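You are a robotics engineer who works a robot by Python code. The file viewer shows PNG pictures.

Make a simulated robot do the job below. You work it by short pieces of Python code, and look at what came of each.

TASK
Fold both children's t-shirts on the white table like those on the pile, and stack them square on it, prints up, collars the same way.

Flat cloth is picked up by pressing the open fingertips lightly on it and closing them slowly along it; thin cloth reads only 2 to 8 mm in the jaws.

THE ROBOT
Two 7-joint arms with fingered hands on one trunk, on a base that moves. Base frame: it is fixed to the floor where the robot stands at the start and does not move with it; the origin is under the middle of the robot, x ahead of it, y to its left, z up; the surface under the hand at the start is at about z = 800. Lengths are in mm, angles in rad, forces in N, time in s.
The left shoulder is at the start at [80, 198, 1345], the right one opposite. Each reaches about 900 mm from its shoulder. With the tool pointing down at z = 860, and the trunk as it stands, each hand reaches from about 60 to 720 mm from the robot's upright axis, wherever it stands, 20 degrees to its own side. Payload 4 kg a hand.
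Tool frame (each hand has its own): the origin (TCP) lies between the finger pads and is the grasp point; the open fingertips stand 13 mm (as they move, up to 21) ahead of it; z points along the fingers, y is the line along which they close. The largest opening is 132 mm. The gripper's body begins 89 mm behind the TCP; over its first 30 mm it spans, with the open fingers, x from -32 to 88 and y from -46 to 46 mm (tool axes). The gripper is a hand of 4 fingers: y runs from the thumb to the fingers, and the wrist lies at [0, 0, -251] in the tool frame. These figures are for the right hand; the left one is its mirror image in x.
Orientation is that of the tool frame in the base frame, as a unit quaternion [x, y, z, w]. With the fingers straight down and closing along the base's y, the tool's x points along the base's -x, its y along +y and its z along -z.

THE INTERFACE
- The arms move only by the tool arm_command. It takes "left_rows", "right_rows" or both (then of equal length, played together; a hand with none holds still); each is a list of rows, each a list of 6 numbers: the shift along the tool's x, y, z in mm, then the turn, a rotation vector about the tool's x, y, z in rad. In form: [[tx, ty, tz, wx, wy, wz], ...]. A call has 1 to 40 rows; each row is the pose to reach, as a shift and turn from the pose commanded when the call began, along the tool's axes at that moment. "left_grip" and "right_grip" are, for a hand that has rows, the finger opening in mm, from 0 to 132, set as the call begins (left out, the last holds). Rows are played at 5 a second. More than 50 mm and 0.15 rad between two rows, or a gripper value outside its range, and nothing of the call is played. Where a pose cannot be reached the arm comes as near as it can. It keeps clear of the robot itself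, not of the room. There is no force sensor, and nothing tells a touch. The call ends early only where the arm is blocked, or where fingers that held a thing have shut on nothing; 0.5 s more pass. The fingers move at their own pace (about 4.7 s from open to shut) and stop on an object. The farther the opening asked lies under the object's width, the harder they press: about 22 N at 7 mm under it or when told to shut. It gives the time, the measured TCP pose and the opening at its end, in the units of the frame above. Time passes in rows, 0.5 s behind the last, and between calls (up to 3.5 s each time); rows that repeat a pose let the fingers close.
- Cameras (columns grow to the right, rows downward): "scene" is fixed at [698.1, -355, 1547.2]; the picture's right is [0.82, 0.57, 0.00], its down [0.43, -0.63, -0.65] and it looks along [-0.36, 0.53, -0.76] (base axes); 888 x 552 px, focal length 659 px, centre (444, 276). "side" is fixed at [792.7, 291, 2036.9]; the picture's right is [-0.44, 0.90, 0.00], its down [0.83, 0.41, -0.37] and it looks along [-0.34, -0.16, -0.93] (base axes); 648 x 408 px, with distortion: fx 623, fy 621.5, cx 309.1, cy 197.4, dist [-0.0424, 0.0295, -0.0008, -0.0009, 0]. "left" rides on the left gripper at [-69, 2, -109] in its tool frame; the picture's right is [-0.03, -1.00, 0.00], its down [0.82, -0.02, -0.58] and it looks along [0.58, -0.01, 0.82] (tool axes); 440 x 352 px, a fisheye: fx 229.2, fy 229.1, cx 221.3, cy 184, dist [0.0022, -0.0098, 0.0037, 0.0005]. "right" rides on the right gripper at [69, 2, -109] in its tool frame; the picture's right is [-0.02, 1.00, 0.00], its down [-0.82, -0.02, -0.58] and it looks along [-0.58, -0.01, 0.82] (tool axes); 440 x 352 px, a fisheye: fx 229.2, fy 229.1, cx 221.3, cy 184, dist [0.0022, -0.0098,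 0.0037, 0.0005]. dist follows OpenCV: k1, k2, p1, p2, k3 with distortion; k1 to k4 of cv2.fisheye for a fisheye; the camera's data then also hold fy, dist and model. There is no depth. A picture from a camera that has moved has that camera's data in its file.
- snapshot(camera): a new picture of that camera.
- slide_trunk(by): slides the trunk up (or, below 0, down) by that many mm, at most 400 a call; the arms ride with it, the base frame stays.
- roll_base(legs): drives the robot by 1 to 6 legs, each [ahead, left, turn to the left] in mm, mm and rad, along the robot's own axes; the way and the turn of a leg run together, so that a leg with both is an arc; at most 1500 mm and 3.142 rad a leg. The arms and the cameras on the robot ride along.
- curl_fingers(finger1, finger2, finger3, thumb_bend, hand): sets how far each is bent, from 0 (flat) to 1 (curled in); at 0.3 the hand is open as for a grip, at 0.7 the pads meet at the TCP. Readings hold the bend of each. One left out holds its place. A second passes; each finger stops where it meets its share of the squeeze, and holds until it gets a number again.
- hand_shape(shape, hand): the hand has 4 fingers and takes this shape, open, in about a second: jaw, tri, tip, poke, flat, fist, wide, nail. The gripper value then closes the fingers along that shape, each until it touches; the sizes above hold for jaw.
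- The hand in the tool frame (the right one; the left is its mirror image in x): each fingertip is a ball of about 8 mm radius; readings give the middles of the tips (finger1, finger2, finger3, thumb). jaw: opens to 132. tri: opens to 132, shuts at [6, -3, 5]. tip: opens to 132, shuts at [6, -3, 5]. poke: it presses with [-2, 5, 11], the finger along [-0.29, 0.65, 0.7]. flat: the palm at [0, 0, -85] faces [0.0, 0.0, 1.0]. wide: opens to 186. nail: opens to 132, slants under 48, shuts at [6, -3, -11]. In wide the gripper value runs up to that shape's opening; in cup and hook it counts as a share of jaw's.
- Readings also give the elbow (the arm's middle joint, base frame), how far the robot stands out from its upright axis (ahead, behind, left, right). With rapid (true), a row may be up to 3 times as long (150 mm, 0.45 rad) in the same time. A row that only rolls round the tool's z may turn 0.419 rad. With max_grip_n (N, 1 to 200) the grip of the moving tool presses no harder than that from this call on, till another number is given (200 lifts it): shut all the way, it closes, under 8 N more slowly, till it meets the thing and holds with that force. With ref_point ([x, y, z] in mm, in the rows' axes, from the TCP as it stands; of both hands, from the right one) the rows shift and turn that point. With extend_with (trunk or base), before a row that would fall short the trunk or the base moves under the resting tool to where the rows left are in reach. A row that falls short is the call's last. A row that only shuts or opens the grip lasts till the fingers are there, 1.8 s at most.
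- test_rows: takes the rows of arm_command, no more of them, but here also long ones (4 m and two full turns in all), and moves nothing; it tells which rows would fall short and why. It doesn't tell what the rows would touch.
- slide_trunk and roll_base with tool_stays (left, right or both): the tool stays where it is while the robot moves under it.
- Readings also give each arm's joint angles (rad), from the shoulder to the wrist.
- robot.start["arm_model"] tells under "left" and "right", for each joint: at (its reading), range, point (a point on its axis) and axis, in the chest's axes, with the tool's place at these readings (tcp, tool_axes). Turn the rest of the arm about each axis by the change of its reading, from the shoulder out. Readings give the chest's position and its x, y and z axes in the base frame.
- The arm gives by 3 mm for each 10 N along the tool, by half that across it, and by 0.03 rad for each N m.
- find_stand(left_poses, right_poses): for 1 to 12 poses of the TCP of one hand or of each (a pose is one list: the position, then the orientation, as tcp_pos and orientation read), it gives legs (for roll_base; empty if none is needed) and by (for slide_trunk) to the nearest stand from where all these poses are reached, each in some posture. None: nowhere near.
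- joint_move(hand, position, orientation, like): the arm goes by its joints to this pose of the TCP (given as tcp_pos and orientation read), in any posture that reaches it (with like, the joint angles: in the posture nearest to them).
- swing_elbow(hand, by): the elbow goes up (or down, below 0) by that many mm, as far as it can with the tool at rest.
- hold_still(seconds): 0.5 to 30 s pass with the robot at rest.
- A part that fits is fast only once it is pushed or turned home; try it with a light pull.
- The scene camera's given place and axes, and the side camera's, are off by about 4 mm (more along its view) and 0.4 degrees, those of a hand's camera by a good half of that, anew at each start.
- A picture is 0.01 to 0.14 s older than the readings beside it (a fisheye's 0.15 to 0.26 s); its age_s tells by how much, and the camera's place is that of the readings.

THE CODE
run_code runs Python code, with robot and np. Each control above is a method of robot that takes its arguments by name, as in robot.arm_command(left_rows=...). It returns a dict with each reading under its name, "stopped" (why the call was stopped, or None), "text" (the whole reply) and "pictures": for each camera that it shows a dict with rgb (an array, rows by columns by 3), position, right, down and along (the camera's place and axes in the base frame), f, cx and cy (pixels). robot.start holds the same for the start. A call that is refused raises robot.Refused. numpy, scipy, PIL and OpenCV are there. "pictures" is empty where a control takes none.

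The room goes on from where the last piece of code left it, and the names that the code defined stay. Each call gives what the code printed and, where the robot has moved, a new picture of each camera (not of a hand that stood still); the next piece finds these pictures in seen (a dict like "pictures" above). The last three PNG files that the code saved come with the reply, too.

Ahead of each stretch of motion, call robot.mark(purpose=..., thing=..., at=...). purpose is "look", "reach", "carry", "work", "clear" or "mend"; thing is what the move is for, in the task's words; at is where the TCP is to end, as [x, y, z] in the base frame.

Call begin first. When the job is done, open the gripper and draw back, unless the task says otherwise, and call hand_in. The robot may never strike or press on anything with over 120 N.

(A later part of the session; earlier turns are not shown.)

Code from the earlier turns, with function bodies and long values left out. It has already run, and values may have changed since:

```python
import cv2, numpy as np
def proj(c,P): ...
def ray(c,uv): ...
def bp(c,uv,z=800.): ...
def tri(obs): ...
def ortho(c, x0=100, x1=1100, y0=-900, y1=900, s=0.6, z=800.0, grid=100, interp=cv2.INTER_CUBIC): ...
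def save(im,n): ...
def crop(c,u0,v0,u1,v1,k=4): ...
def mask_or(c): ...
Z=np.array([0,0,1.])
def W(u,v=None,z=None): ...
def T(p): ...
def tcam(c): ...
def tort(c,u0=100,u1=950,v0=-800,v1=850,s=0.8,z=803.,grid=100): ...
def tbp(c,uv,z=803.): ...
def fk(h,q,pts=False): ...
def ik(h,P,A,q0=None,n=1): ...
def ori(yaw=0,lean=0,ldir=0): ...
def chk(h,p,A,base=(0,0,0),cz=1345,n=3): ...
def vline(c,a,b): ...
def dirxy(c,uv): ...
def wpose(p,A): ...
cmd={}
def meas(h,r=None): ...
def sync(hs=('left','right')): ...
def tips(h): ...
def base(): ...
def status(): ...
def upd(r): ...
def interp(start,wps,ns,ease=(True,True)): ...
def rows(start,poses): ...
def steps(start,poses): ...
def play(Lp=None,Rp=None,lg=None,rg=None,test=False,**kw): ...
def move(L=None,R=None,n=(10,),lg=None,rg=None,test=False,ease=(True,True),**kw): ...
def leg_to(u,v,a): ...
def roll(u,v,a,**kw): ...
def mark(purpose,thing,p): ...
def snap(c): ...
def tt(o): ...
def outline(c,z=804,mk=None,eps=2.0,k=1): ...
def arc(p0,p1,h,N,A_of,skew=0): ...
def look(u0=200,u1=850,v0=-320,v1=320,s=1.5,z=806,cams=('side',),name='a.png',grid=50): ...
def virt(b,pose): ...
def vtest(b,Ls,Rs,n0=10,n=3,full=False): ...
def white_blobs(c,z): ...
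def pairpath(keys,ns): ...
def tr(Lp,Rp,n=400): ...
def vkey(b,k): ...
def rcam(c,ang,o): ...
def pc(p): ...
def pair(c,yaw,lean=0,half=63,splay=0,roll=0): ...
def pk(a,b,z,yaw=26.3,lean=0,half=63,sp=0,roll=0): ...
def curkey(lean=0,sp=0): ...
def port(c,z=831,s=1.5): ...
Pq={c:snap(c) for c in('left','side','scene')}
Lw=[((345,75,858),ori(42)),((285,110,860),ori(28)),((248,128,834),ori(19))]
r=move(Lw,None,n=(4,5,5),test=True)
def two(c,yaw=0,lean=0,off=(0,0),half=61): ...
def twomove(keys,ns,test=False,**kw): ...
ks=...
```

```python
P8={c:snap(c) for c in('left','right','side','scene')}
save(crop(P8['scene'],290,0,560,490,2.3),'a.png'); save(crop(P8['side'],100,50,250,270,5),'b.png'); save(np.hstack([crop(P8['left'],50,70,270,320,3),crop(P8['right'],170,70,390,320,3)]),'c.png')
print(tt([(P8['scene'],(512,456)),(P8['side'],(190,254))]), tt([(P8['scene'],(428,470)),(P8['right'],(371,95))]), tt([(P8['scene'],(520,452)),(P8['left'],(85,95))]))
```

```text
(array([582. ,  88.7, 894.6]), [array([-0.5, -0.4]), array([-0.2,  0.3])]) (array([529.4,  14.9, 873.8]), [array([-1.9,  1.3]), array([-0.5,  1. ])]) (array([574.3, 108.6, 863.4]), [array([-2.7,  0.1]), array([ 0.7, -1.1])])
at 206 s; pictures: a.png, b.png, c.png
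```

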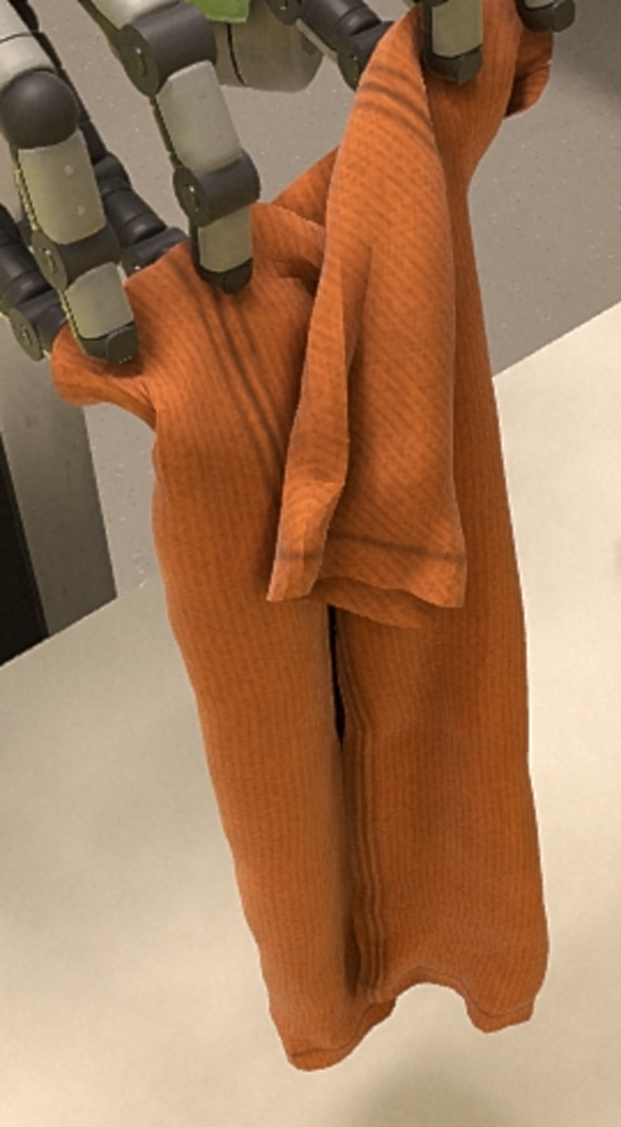

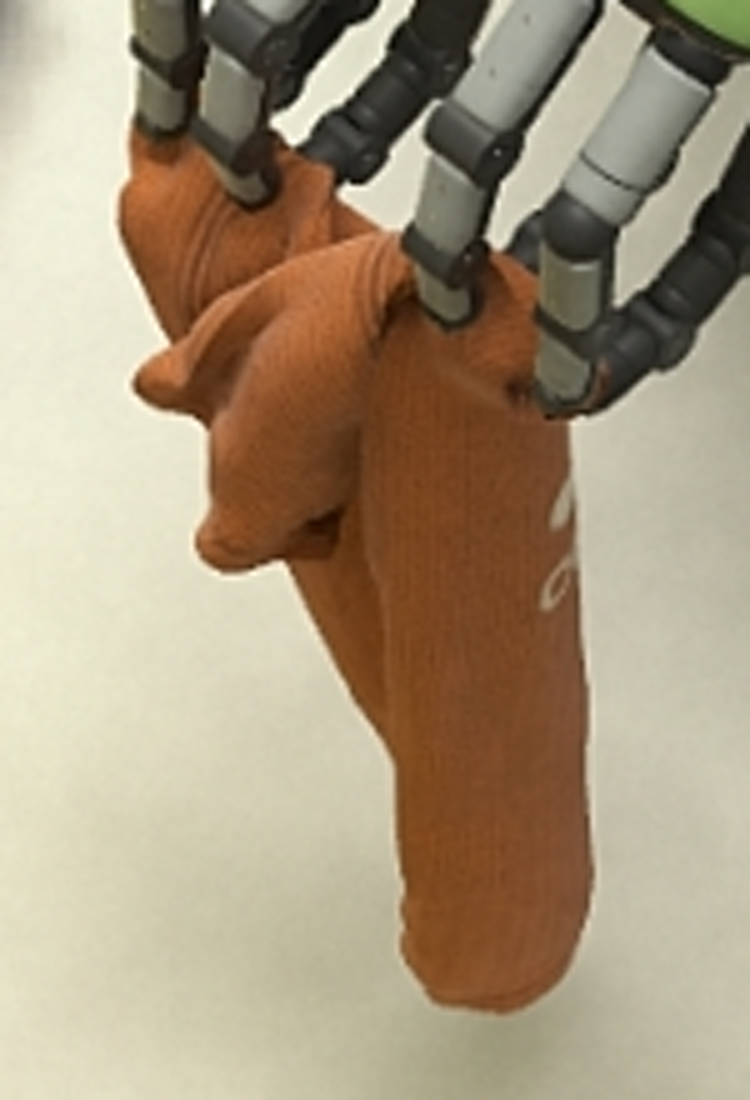

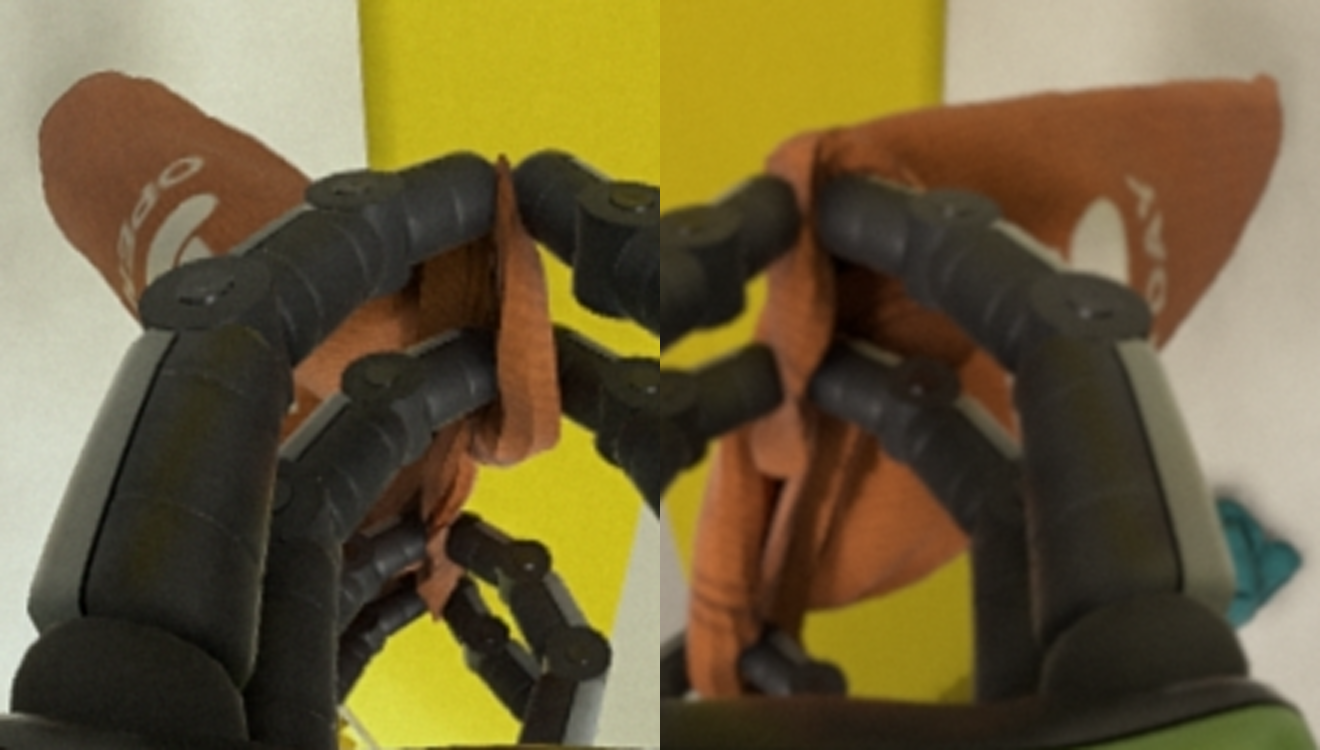

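```python
ks=[((655,55,1290),-12,-52,(0,36)),((640,55,1235),-12,-50,(0,36)),((500,55,1085),-6,-28,(-12,33)),((370,55,945),0,-8,(-24,25)),((300,55,875),0,0,(-35,10)),((258,55,830),0,0,(-38,0))]
mark('mend','orange t-shirt',(258,55,830))
if twomove(ks,(8,3,6,6,4,4)): look(180,800,-80,220,1.8,810,('side','scene'))
```

```text
every row is in reach [40.805  0.082]
t 212.6 stopped None base [9.6121e+01 8.2291e+01 5.0000e-03] chest z 1410.8
left [238.2 114.5 829.8] err [-0.8 -1.5 -0.2] 0.01 grip 0.0 tipz [822.7 821.9 823.3 823.7] q [-1.22 -0.62  0.2   2.03  2.49  1.96  0.58]
right [274.6  -6.6 830.8] err [-2.4 -0.6  0.8] 0.009 grip 0.0 tipz [824.5 825.7 829.3 824.5] q [-0.85 -0.84  0.46  1.92  2.55  1.87  0.25]
at 213 s; pictures: scene, right, left, side, a.png
```

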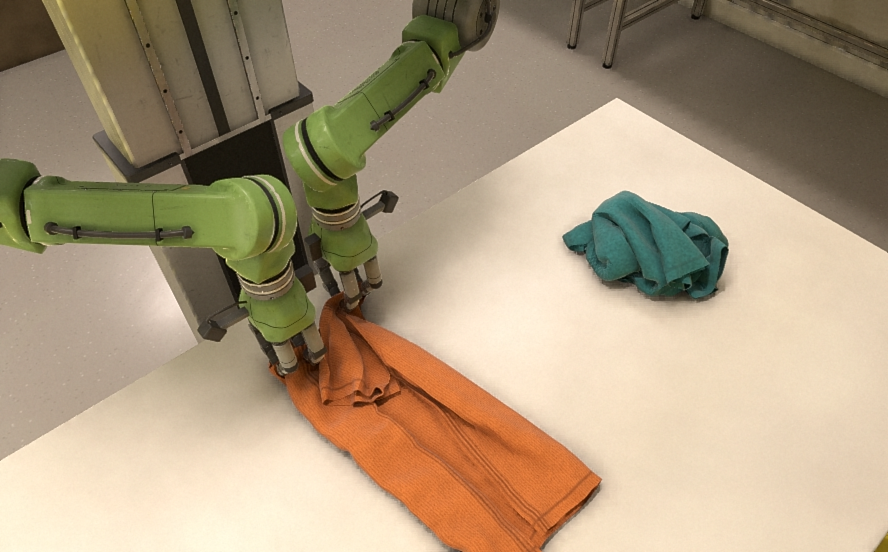

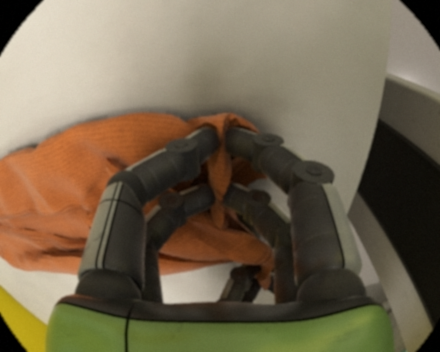

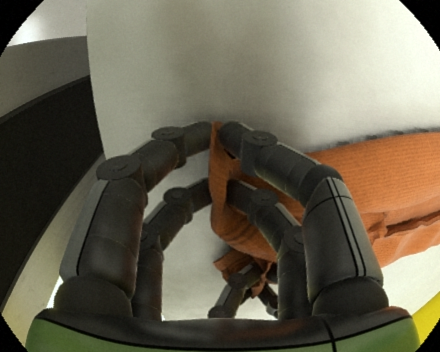

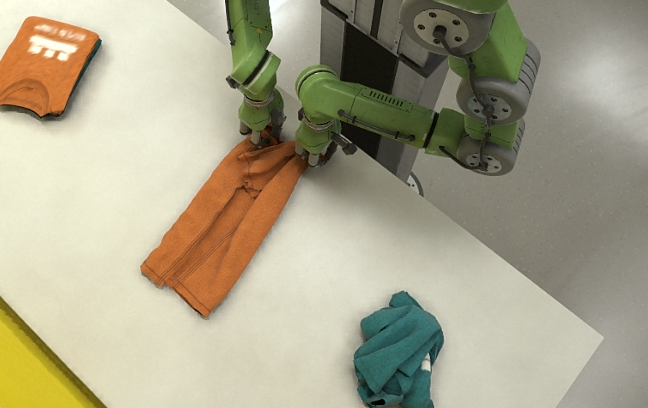

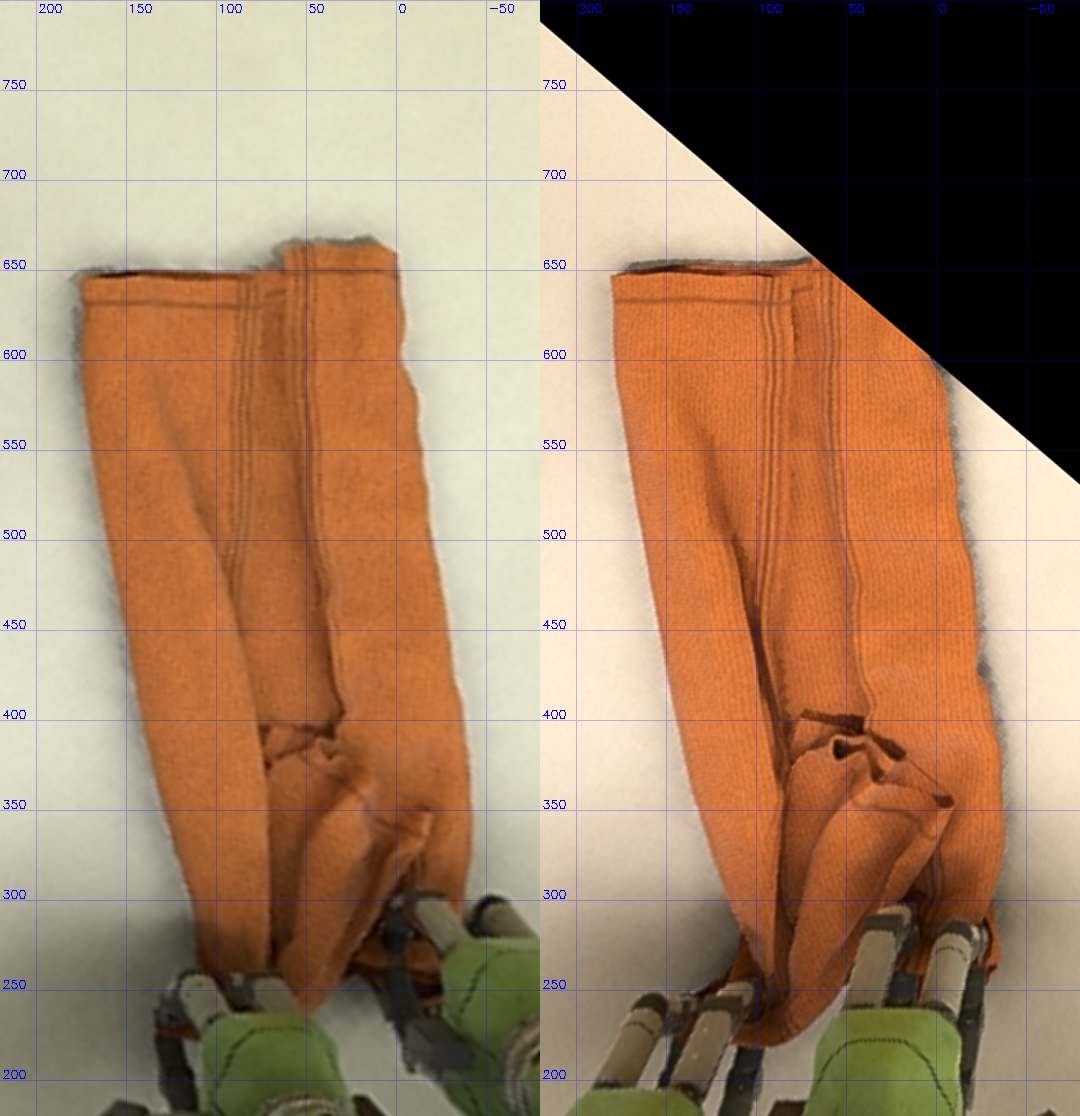

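```python
sync()
pl,pr=cmd['left'][0].copy(),cmd['right'][0].copy()
move([((pl[0]-3,pl[1],826),ori(0))],[((pr[0]-3,pr[1],818),ori(0))],n=(3,)); status()
move([((pl[0]-14,pl[1],828),ori(0))],[((pr[0]-24,pr[1],818),ori(0))],n=(9,),lg=46,rg=46,ease=(False,True)); status()
Lw=[((pl[0]-14,pl[1]+5,875),ori(0)),((330,300,920),ori(-30))]; Rw=[((pr[0]-24,pr[1]-5,865),ori(0)),((340,-170,920),ori(-30))]
r=move(Lw,Rw,n=(3,8),test=True)
if 'every row is in reach' in r['text']:
    move(Lw,Rw,n=(3,8),lg=30,rg=30); status(); look(160,700,-90,230,2,810,('side','scene'))
```

```text
t 213.5 stopped None base [9.6024e+01 8.2265e+01 5.0000e-03] chest z 1410.8
left [235.5 114.9 826. ] err [0.3 0.4 0. ] 0.004 grip 0.0 tipz [819.1 818.2 819.3 819.9] q [-1.23 -0.61  0.19  2.02  2.5   1.95  0.58]
right [272.   -5.9 819.5] err [0.4 0.7 1.5] 0.005 grip 0.0 tipz [813.  814.6 818.2 813. ] q [-0.86 -0.83  0.43  1.9   2.58  1.81  0.3 ]
t 216.4 stopped None base [9.6024e+01 8.2265e+01 5.0000e-03] chest z 1410.8
left [224.5 115.8 827.5] err [ 0.3  1.3 -0.5] 0.006 grip 47.2 tipz [822.6 822.5 822.  822.2] q [-1.27 -0.63  0.19  2.03  2.51  1.95  0.63]
right [252.9  -5.6 818.5] err [2.3 0.9 0.5] 0.005 grip 19.1 tipz [815.  814.1 813.2 813.4] q [-0.97 -0.85  0.41  1.92  2.59  1.78  0.43]
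left rows 11 max step [37.443  0.095]
right rows 11 max step [32.976  0.095]
left hand would fall short: row 11 (row 11: the arm would meet the robot's body; short by 6.0 mm and 0.017 rad; the last pose is in reach with the trunk moved by -50.0 mm; with extend_with the robot looks for a place from which the rows are in reach)
right hand would fall short: row 9, 10, 11 (row 9: the arm would meet the robot's body; short by 13.0 mm and 0.035 rad; no clear posture reaches the last pose from here; it does with the base 0.0 mm ahead and 100.0 to the left; it does with the tool turned by [-0.262, 0.0, 0.0] rad about the base axes; with extend_with the robot looks for a place from which the rows are in reach)
left fingertips at the last pose, as now bent (base frame): [[389.0, 239.0, 915.0], [363.0, 214.0, 915.0], [407.0, 170.0, 914.0], [433.0, 195.0, 914.0]]
right fingertips at the last pose, as now bent (base frame): [[262.0, -254.0, 916.0], [288.0, -229.0, 916.0], [308.0, -250.0, 915.0], [286.0, -278.0, 915.0]]
at 217 s; pictures: scene, right, left, side
```

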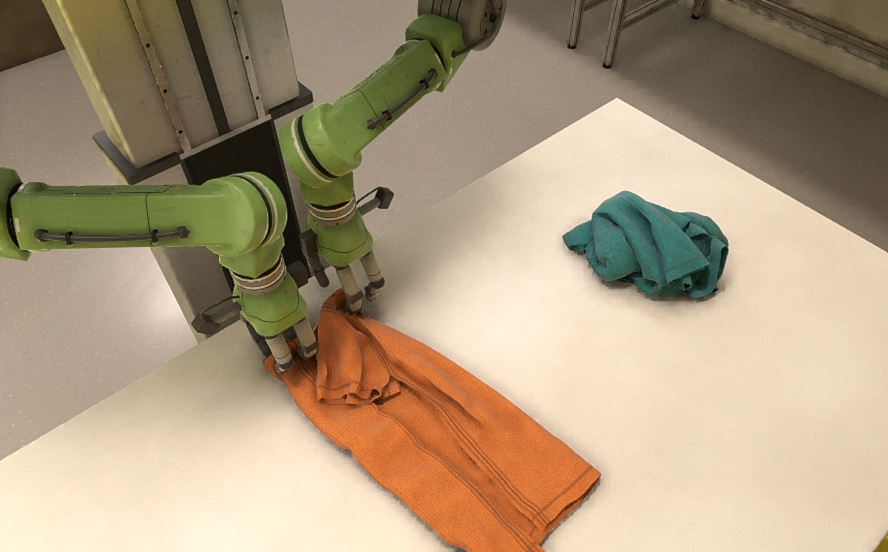

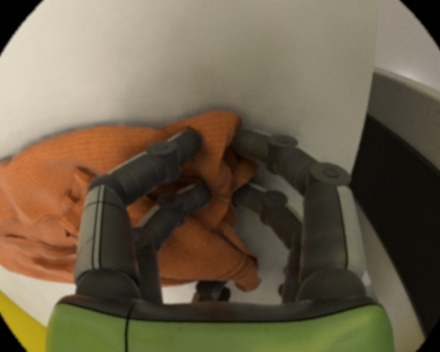

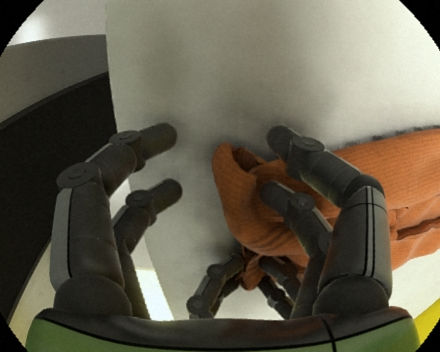

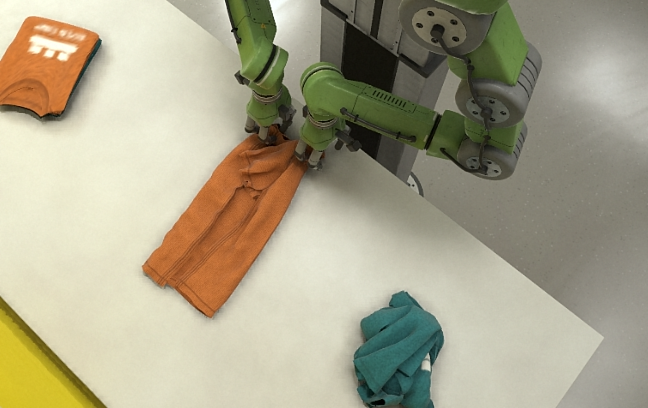

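```python
Lw=[((pl[0]-14,pl[1]+5,870),ori(0)),((430,290,920),ori(-30))]; Rw=[((pr[0]-22,pr[1]-3,862),ori(0)),((440,-150,920),ori(-30))]
r=move(Lw,Rw,n=(4,9),test=True)
if 'every row is in reach' in r['text']:
    move(Lw,Rw,n=(4,9),lg=30,rg=30); status(); look(160,700,-90,230,2,810,('side','scene'))
```

```text
left rows 13 max step [43.378  0.085]
right rows 13 max step [38.251  0.085]
every row is in reach
left fingertips at the last pose, as now bent (base frame): [[483.0, 204.0, 914.0], [457.0, 178.0, 914.0], [501.0, 134.0, 914.0], [527.0, 160.0, 914.0]]
right fingertips at the last pose, as now bent (base frame): [[364.0, -261.0, 916.0], [390.0, -236.0, 916.0], [410.0, -257.0, 915.0], [387.0, -285.0, 915.0]]
t 222.1 stopped None base [9.6024e+01 8.2265e+01 5.0000e-03] chest z 1415.0
left [431.6 290.5 918.2] err [ 1.6  0.5 -1.8] 0.006 grip 30.0 tipz [912.4 913.7 913.1 912.4] q [ 0.05 -0.57  0.63  1.83  2.21  2.43 -1.51]
right [ 440.2 -150.4  919.1] err [ 0.2 -0.4 -0.9] 0.007 grip 29.0 tipz [913.9 914.8 914.7 912.2] q [ 0.13 -0.62  0.75  1.73  2.26  2.37 -0.49]
at 222 s; pictures: scene, right, left, side, a.png
```

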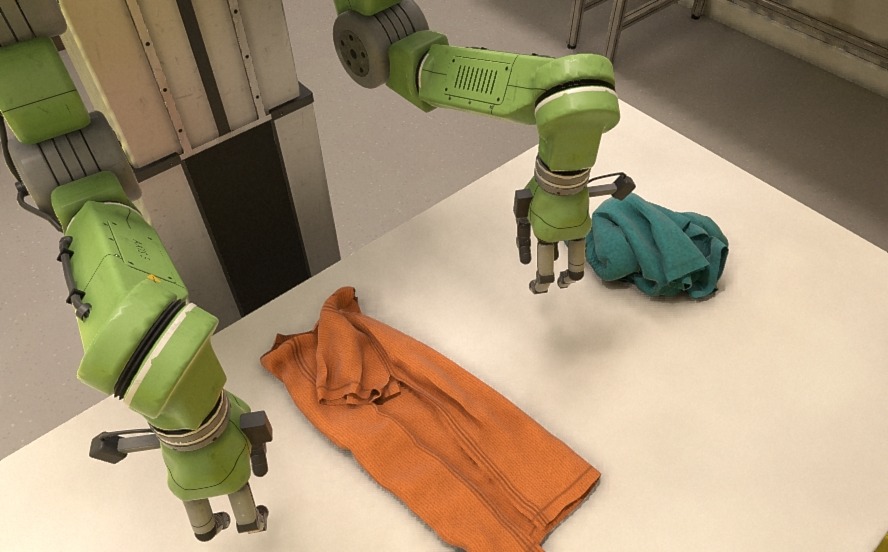

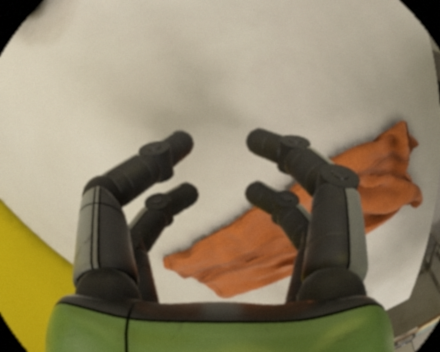

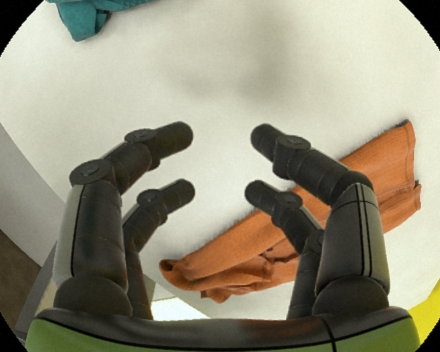

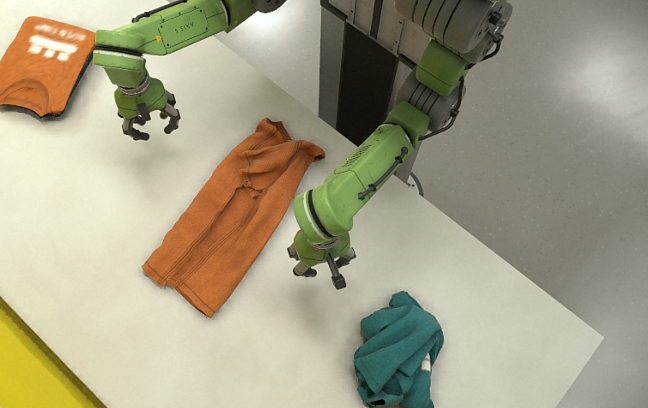

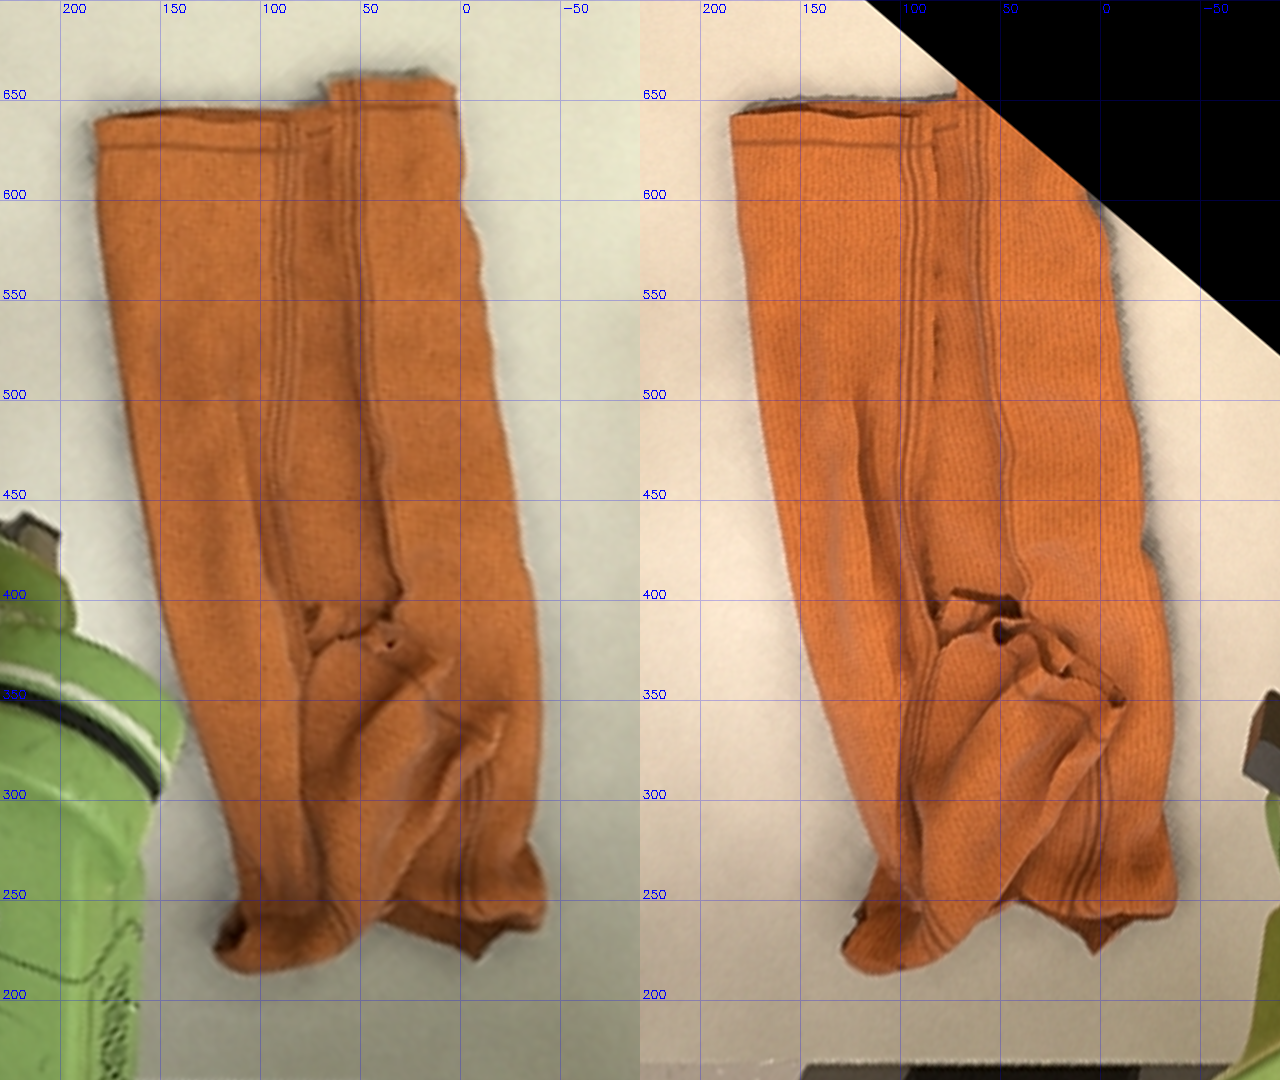

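```python
P9={c:snap(c) for c in('left','right','side','scene')}
save(crop(P9['scene'],245,275,445,435,6),'a.png'); save(crop(P9['side'],215,105,335,215,10),'b.png')
```

```text
at 222 s; pictures: a.png, b.png
```

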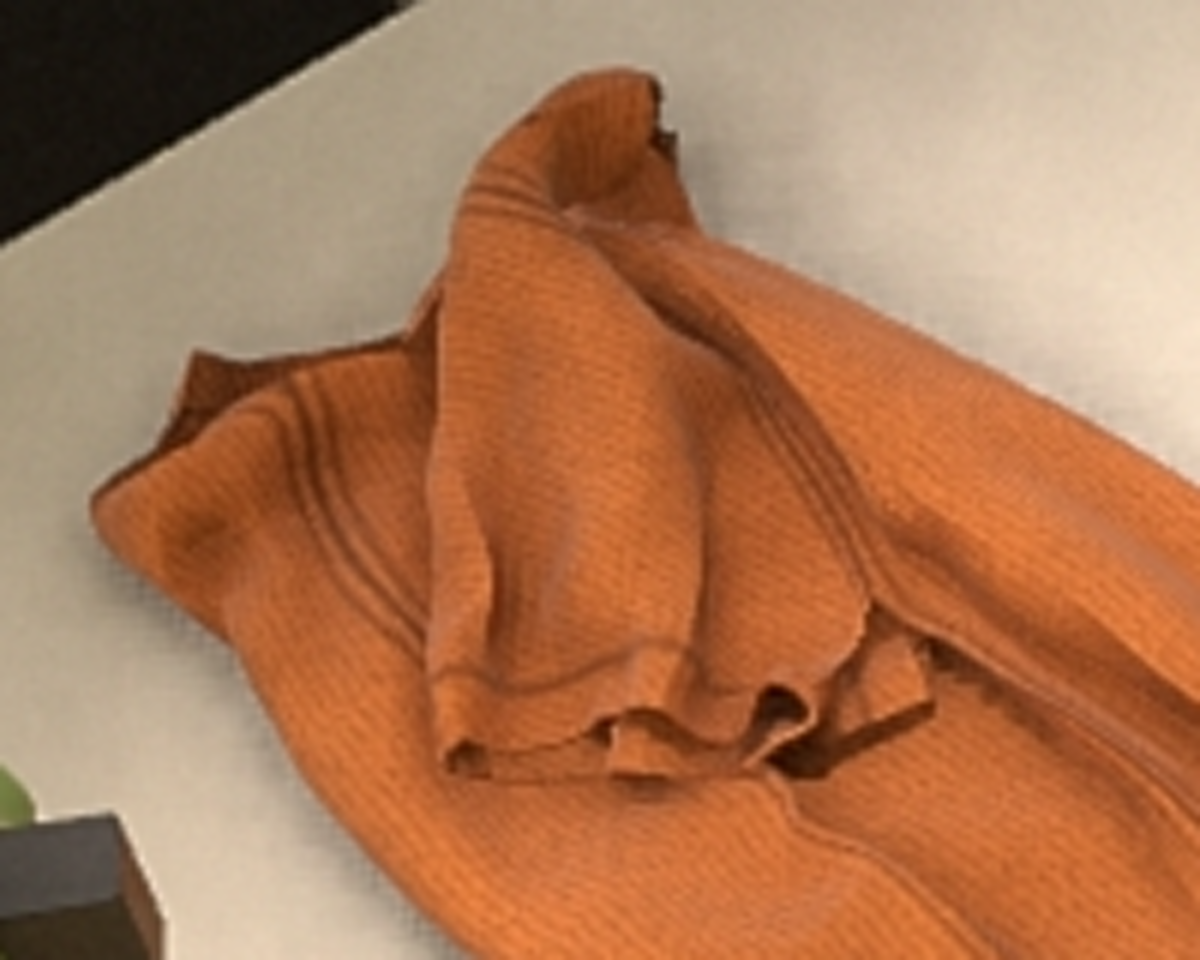

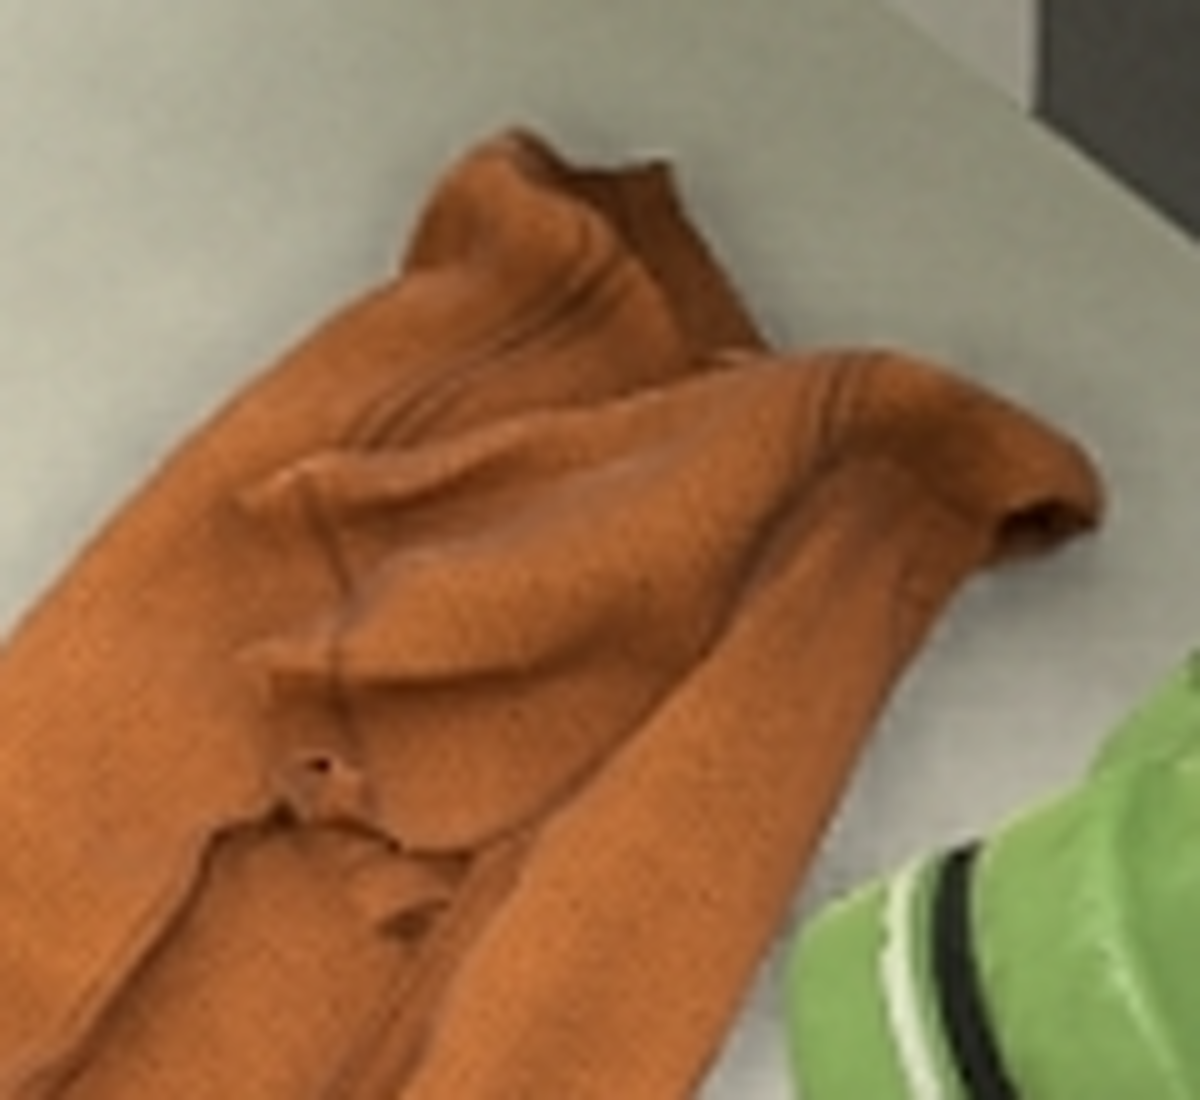

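```python
e1=tt([(P9['scene'],(323.3,387.8)),(P9['side'],(245.2,152))]); e2=tt([(P9['scene'],(355.5,382)),(P9['side'],(248.5,169.5))]); e3=tt([(P9['scene'],(325,306)),(P9['side'],(298,142))]); print(e1,e2,e3)
mark('mend','left sleeve of orange t-shirt',(320,15,824))
roll(25,82,0); upd(robot.slide_trunk(by=-45)); sync(); status()
Lw=[((330,120,890),ori(-85)),((318,17,862),ori(-123))]
r=move(Lw,None,n=(9,6),test=True)
if 'every row is in reach' in r['text']:
    move(Lw,None,n=(9,6),lg=44); status(); print(tips('left').round(0)); save(crop(snap('left'),80,40,360,300,4),'a.png')
```

```text
(array([341.1,  -3.3, 831.3]), [array([-4. , -2.6]), array([-0.7,  2.7])]) (array([366. ,  31.2, 836.9]), [array([-2.5, -1.6]), array([-0.5,  1.7])]) (array([248.5,  68. , 842.7]), [array([-1. , -0.7]), array([-0.1,  0.7])])
t 224.9 stopped None base [ 2.5722e+01  7.8082e+01 -6.0000e-03] chest z 1370.6
left [361.7 288.4 873.8] err [0. 0. 0.] 0.0 grip 30.0 tipz [868.  869.3 868.7 868. ] q [ 0.05 -0.57  0.62  1.83  2.21  2.44 -1.51]
right [ 367.9 -152.4  874.6] err [0. 0. 0.] 0.0 grip 29.0 tipz [869.4 870.3 870.2 867.7] q [ 0.13 -0.61  0.74  1.74  2.26  2.37 -0.49]
left rows 15 max step [23.543  0.141]
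every row is in reach
left fingertips at the last pose, as now bent (base frame): [[341.0, -63.0, 856.0], [316.0, -37.0, 857.0], [282.0, -67.0, 857.0], [306.0, -94.0, 857.0]]
t 228.4 stopped None base [ 2.5722e+01  7.8082e+01 -6.0000e-03] chest z 1370.6
left [318.3  16.7 862.2] err [ 0.3 -0.3  0.2] 0.004 grip 43.6 tipz [856.4 857.1 857.4 856.9] q [-0.89 -0.36  0.7   1.5   2.28  2.33 -2.12]
right [ 368.  -153.   874.2] err [ 0.2 -0.6 -0.4] 0.003 grip 29.0 tipz [869.  870.  869.8 867.2] q [ 0.13 -0.61  0.74  1.74  2.26  2.37 -0.49]
[[350.  32. 856.]
 [320.  51. 857.]
 [287.   2. 857.]
 [318. -18. 857.]]
at 228 s; pictures: scene, right, left, side, a.png
```

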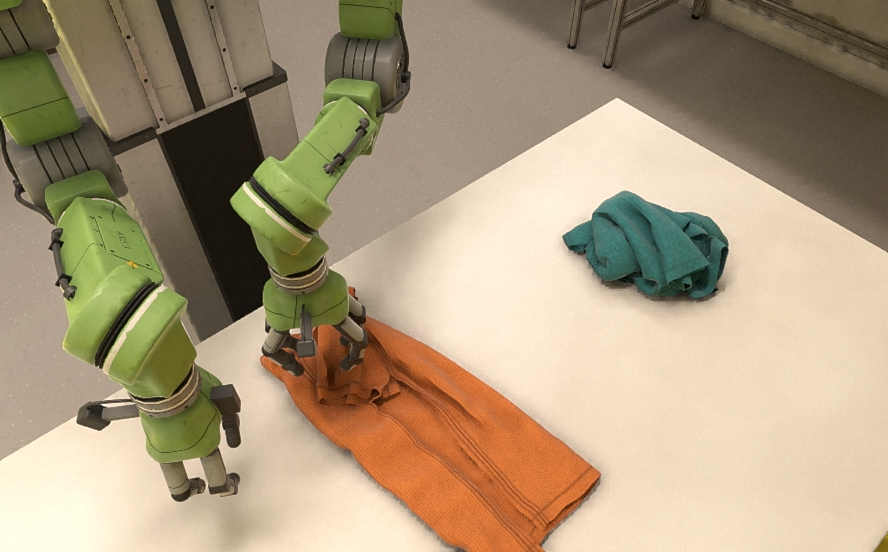

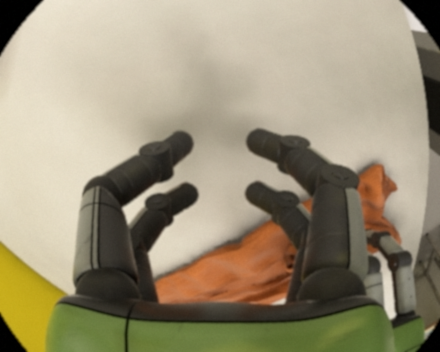

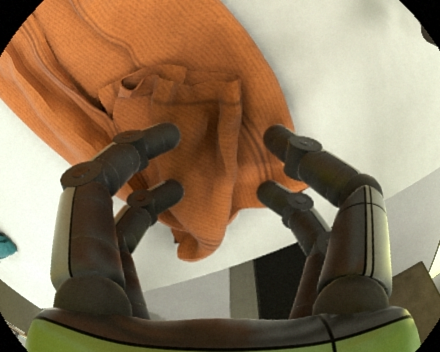

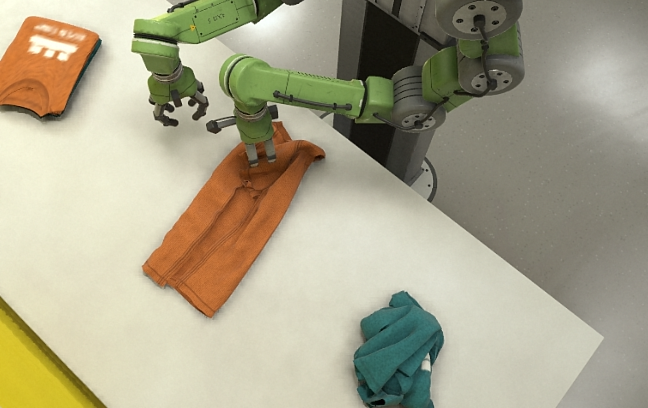

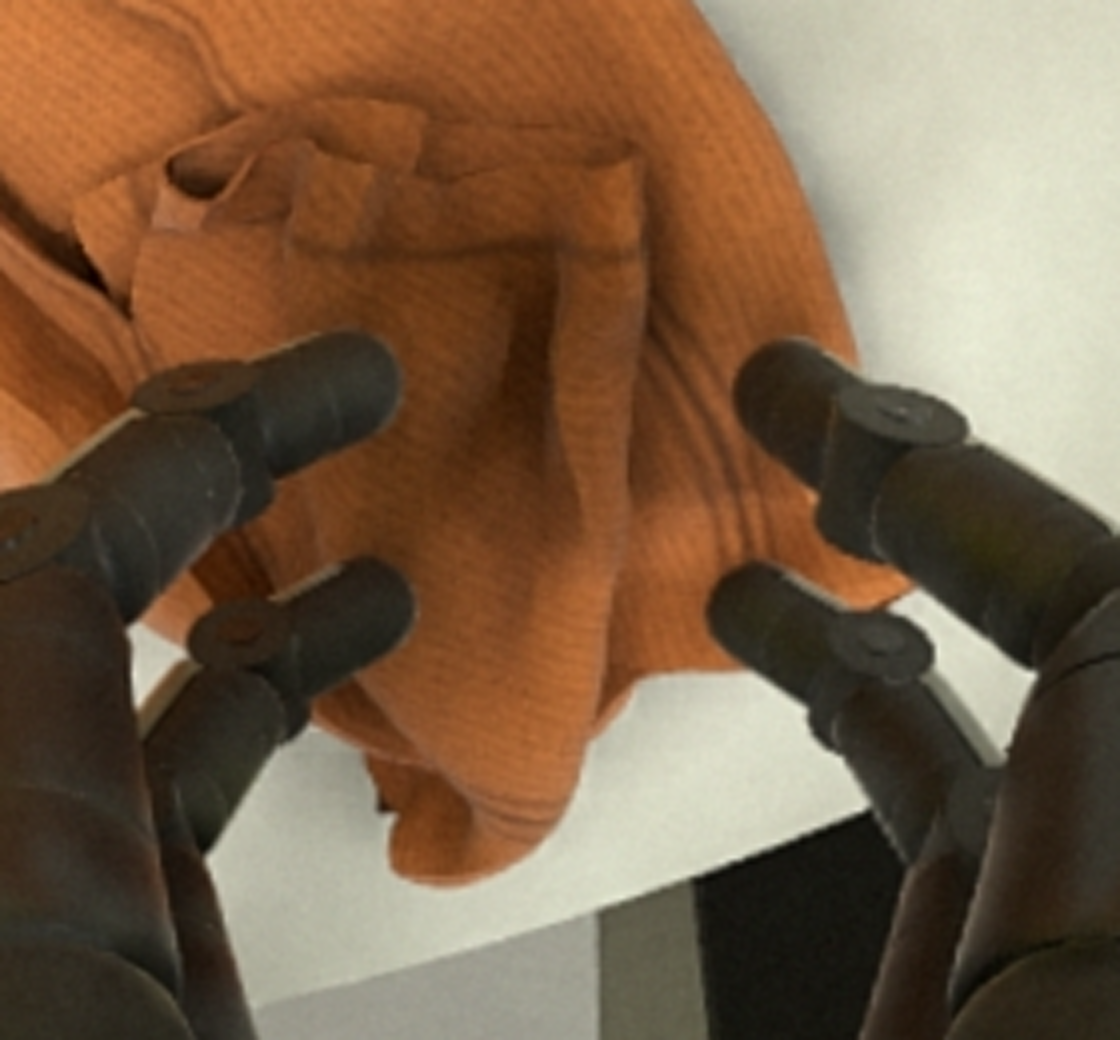

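```python
move([((322,13,826),ori(-123))],None,n=(4,)); status()
move([(None,None)],None,n=(8,),lg=0); status()
Lw=[((315,40,880),ori(-115)),((285,140,930),ori(-75)),((260,235,880),ori(-35)),((250,275,832),ori(-25))]
r=move(Lw,None,n=(4,7,7,4),test=True)
if 'every row is in reach' in r['text']:
    move(Lw,None,n=(4,7,7,4)); status(); look(140,700,-90,350,1.6,808,('side','scene'))
```

```text
t 229.8 stopped None base [ 2.5722e+01  7.8082e+01 -6.0000e-03] chest z 1370.6
left [322.3  13.1 825.7] err [ 0.3  0.1 -0.3] 0.006 grip 43.6 tipz [819.9 820.5 820.9 820.5] q [-0.88 -0.3   0.59  1.46  2.38  2.17 -2.01]
right [ 368.  -152.9  874.2] err [ 0.1 -0.5 -0.4] 0.003 grip 29.0 tipz [869.  870.  869.8 867.2] q [ 0.13 -0.61  0.74  1.74  2.26  2.37 -0.49]
t 233.8 stopped None base [ 2.5722e+01  7.8082e+01 -6.0000e-03] chest z 1370.6
left [322.4  13.  826. ] err [0.4 0.  0. ] 0.006 grip 0.0 tipz [819.7 820.4 819.5 819.6] q [-0.88 -0.3   0.59  1.46  2.38  2.17 -2.02]
right [ 368.  -152.9  874.2] err [ 0.1 -0.5 -0.4] 0.003 grip 29.0 tipz [869.  870.  869.8 867.2] q [ 0.13 -0.61  0.74  1.74  2.26  2.37 -0.49]
left rows 22 max step [20.099  0.117]
every row is in reach
left fingertips at the last pose, as now bent (base frame): [[317.0, 220.0, 826.0], [293.0, 194.0, 826.0], [305.0, 184.0, 826.0], [330.0, 209.0, 826.0]]
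t 238.7 stopped None base [ 2.5722e+01  7.8082e+01 -6.0000e-03] chest z 1370.7
left [249.7 274.5 832.1] err [-0.3 -0.5  0.1] 0.004 grip 0.0 tipz [826.5 826.6 825.7 827.6] q [-0.   -0.78  0.3   2.16  2.44  2.07 -1.13]
right [ 367.4 -152.7  874.4] err [-0.5 -0.2 -0.2] 0.002 grip 29.0 tipz [869.2 870.1 870.  867.5] q [ 0.13 -0.61  0.74  1.74  2.26  2.37 -0.49]
at 239 s; pictures: scene, left, side, a.png
```

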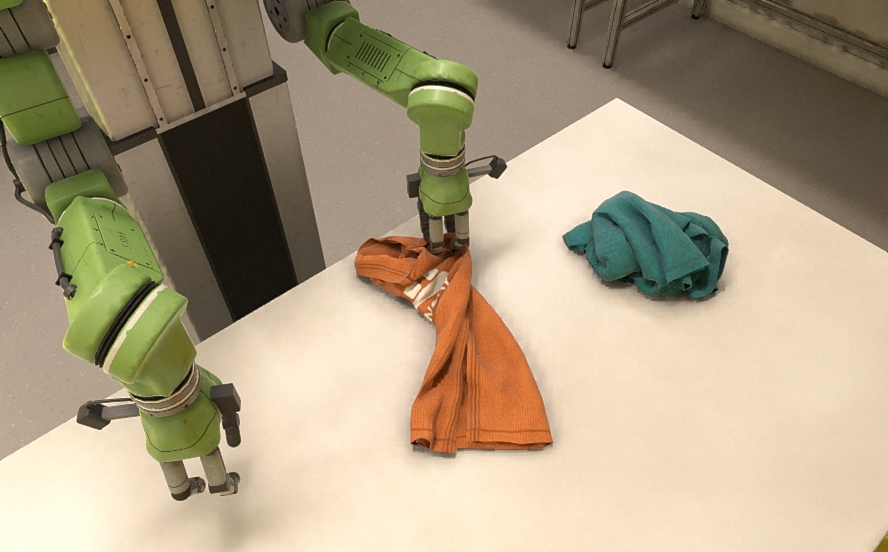

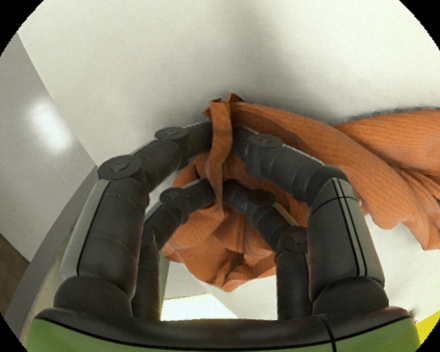

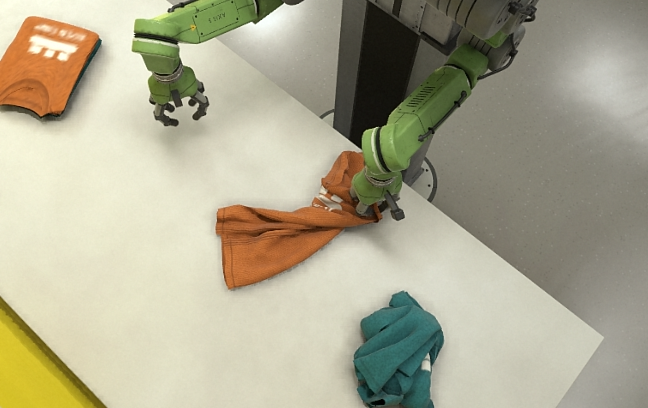

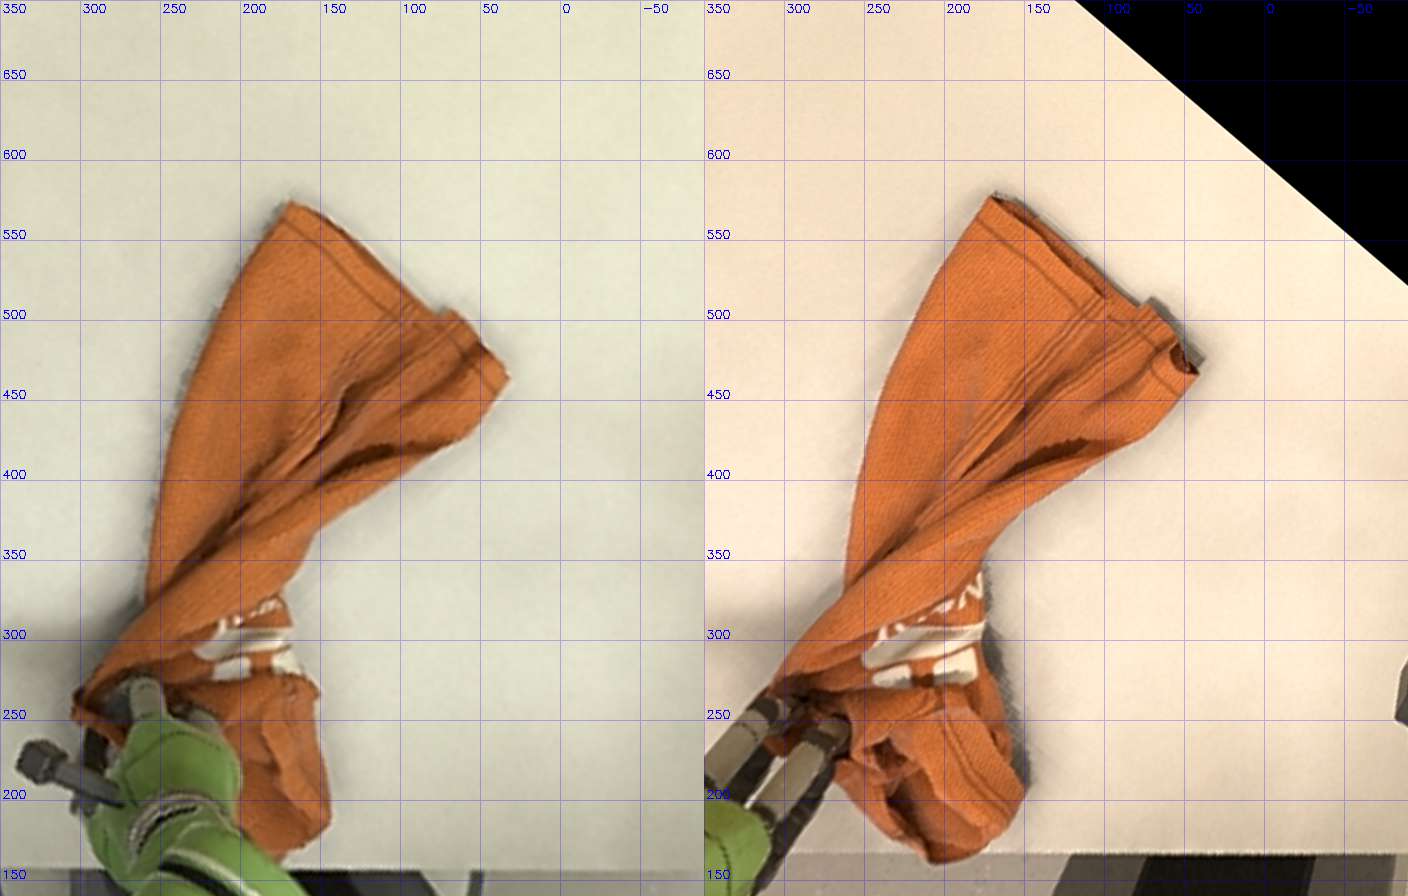

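```python
mark('mend','hem corner of orange t-shirt',(510,70,860))
Lw=[((250,275,836),ori(-25)),((262,285,890),ori(-30)),((430,310,915),ori(-70))]
Rw=[((400,-110,885),ori(-5)),((460,-20,885),ori(25)),((522,58,870),ori(50))]
r=move(Lw,Rw,n=(6,4,7),test=True)
if 'every row is in reach' in r['text']:
    move(Lw,Rw,n=(6,4,7),lg=34,rg=24); status(); print(tips('right').round(0)); save(crop(snap('right'),80,40,400,300,4),'a.png')
```

```text
left rows 17 max step [34.155  0.138]
right rows 17 max step [31.677  0.148]
every row is in reach
left fingertips at the last pose, as now bent (base frame): [[512.0, 198.0, 909.0], [476.0, 196.0, 909.0], [477.0, 181.0, 909.0], [513.0, 183.0, 910.0]]
right fingertips at the last pose, as now bent (base frame): [[512.0, -106.0, 866.0], [491.0, -77.0, 866.0], [529.0, -50.0, 866.0], [549.0, -80.0, 865.0]]
t 243.4 stopped None base [ 2.5722e+01  7.8082e+01 -6.0000e-03] chest z 1370.6
left [430.  310.9 915. ] err [0.  0.9 0. ] 0.003 grip 34.0 tipz [910.2 910.3 910.4 909.8] q [ 0.11 -0.47  0.9   1.53  2.1   2.57 -2.37]
right [523.2  58.2 870.6] err [1.2 0.2 0.6] 0.002 grip 23.8 tipz [865.3 865.6 865.8 865.6] q [-0.4   0.04  0.68  1.04  2.37  2.19 -1.25]
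[[525.  31. 865.]
 [497.  54. 866.]
 [523.  85. 866.]
 [550.  62. 866.]]
at 243 s; pictures: scene, right, left, side, a.png
```

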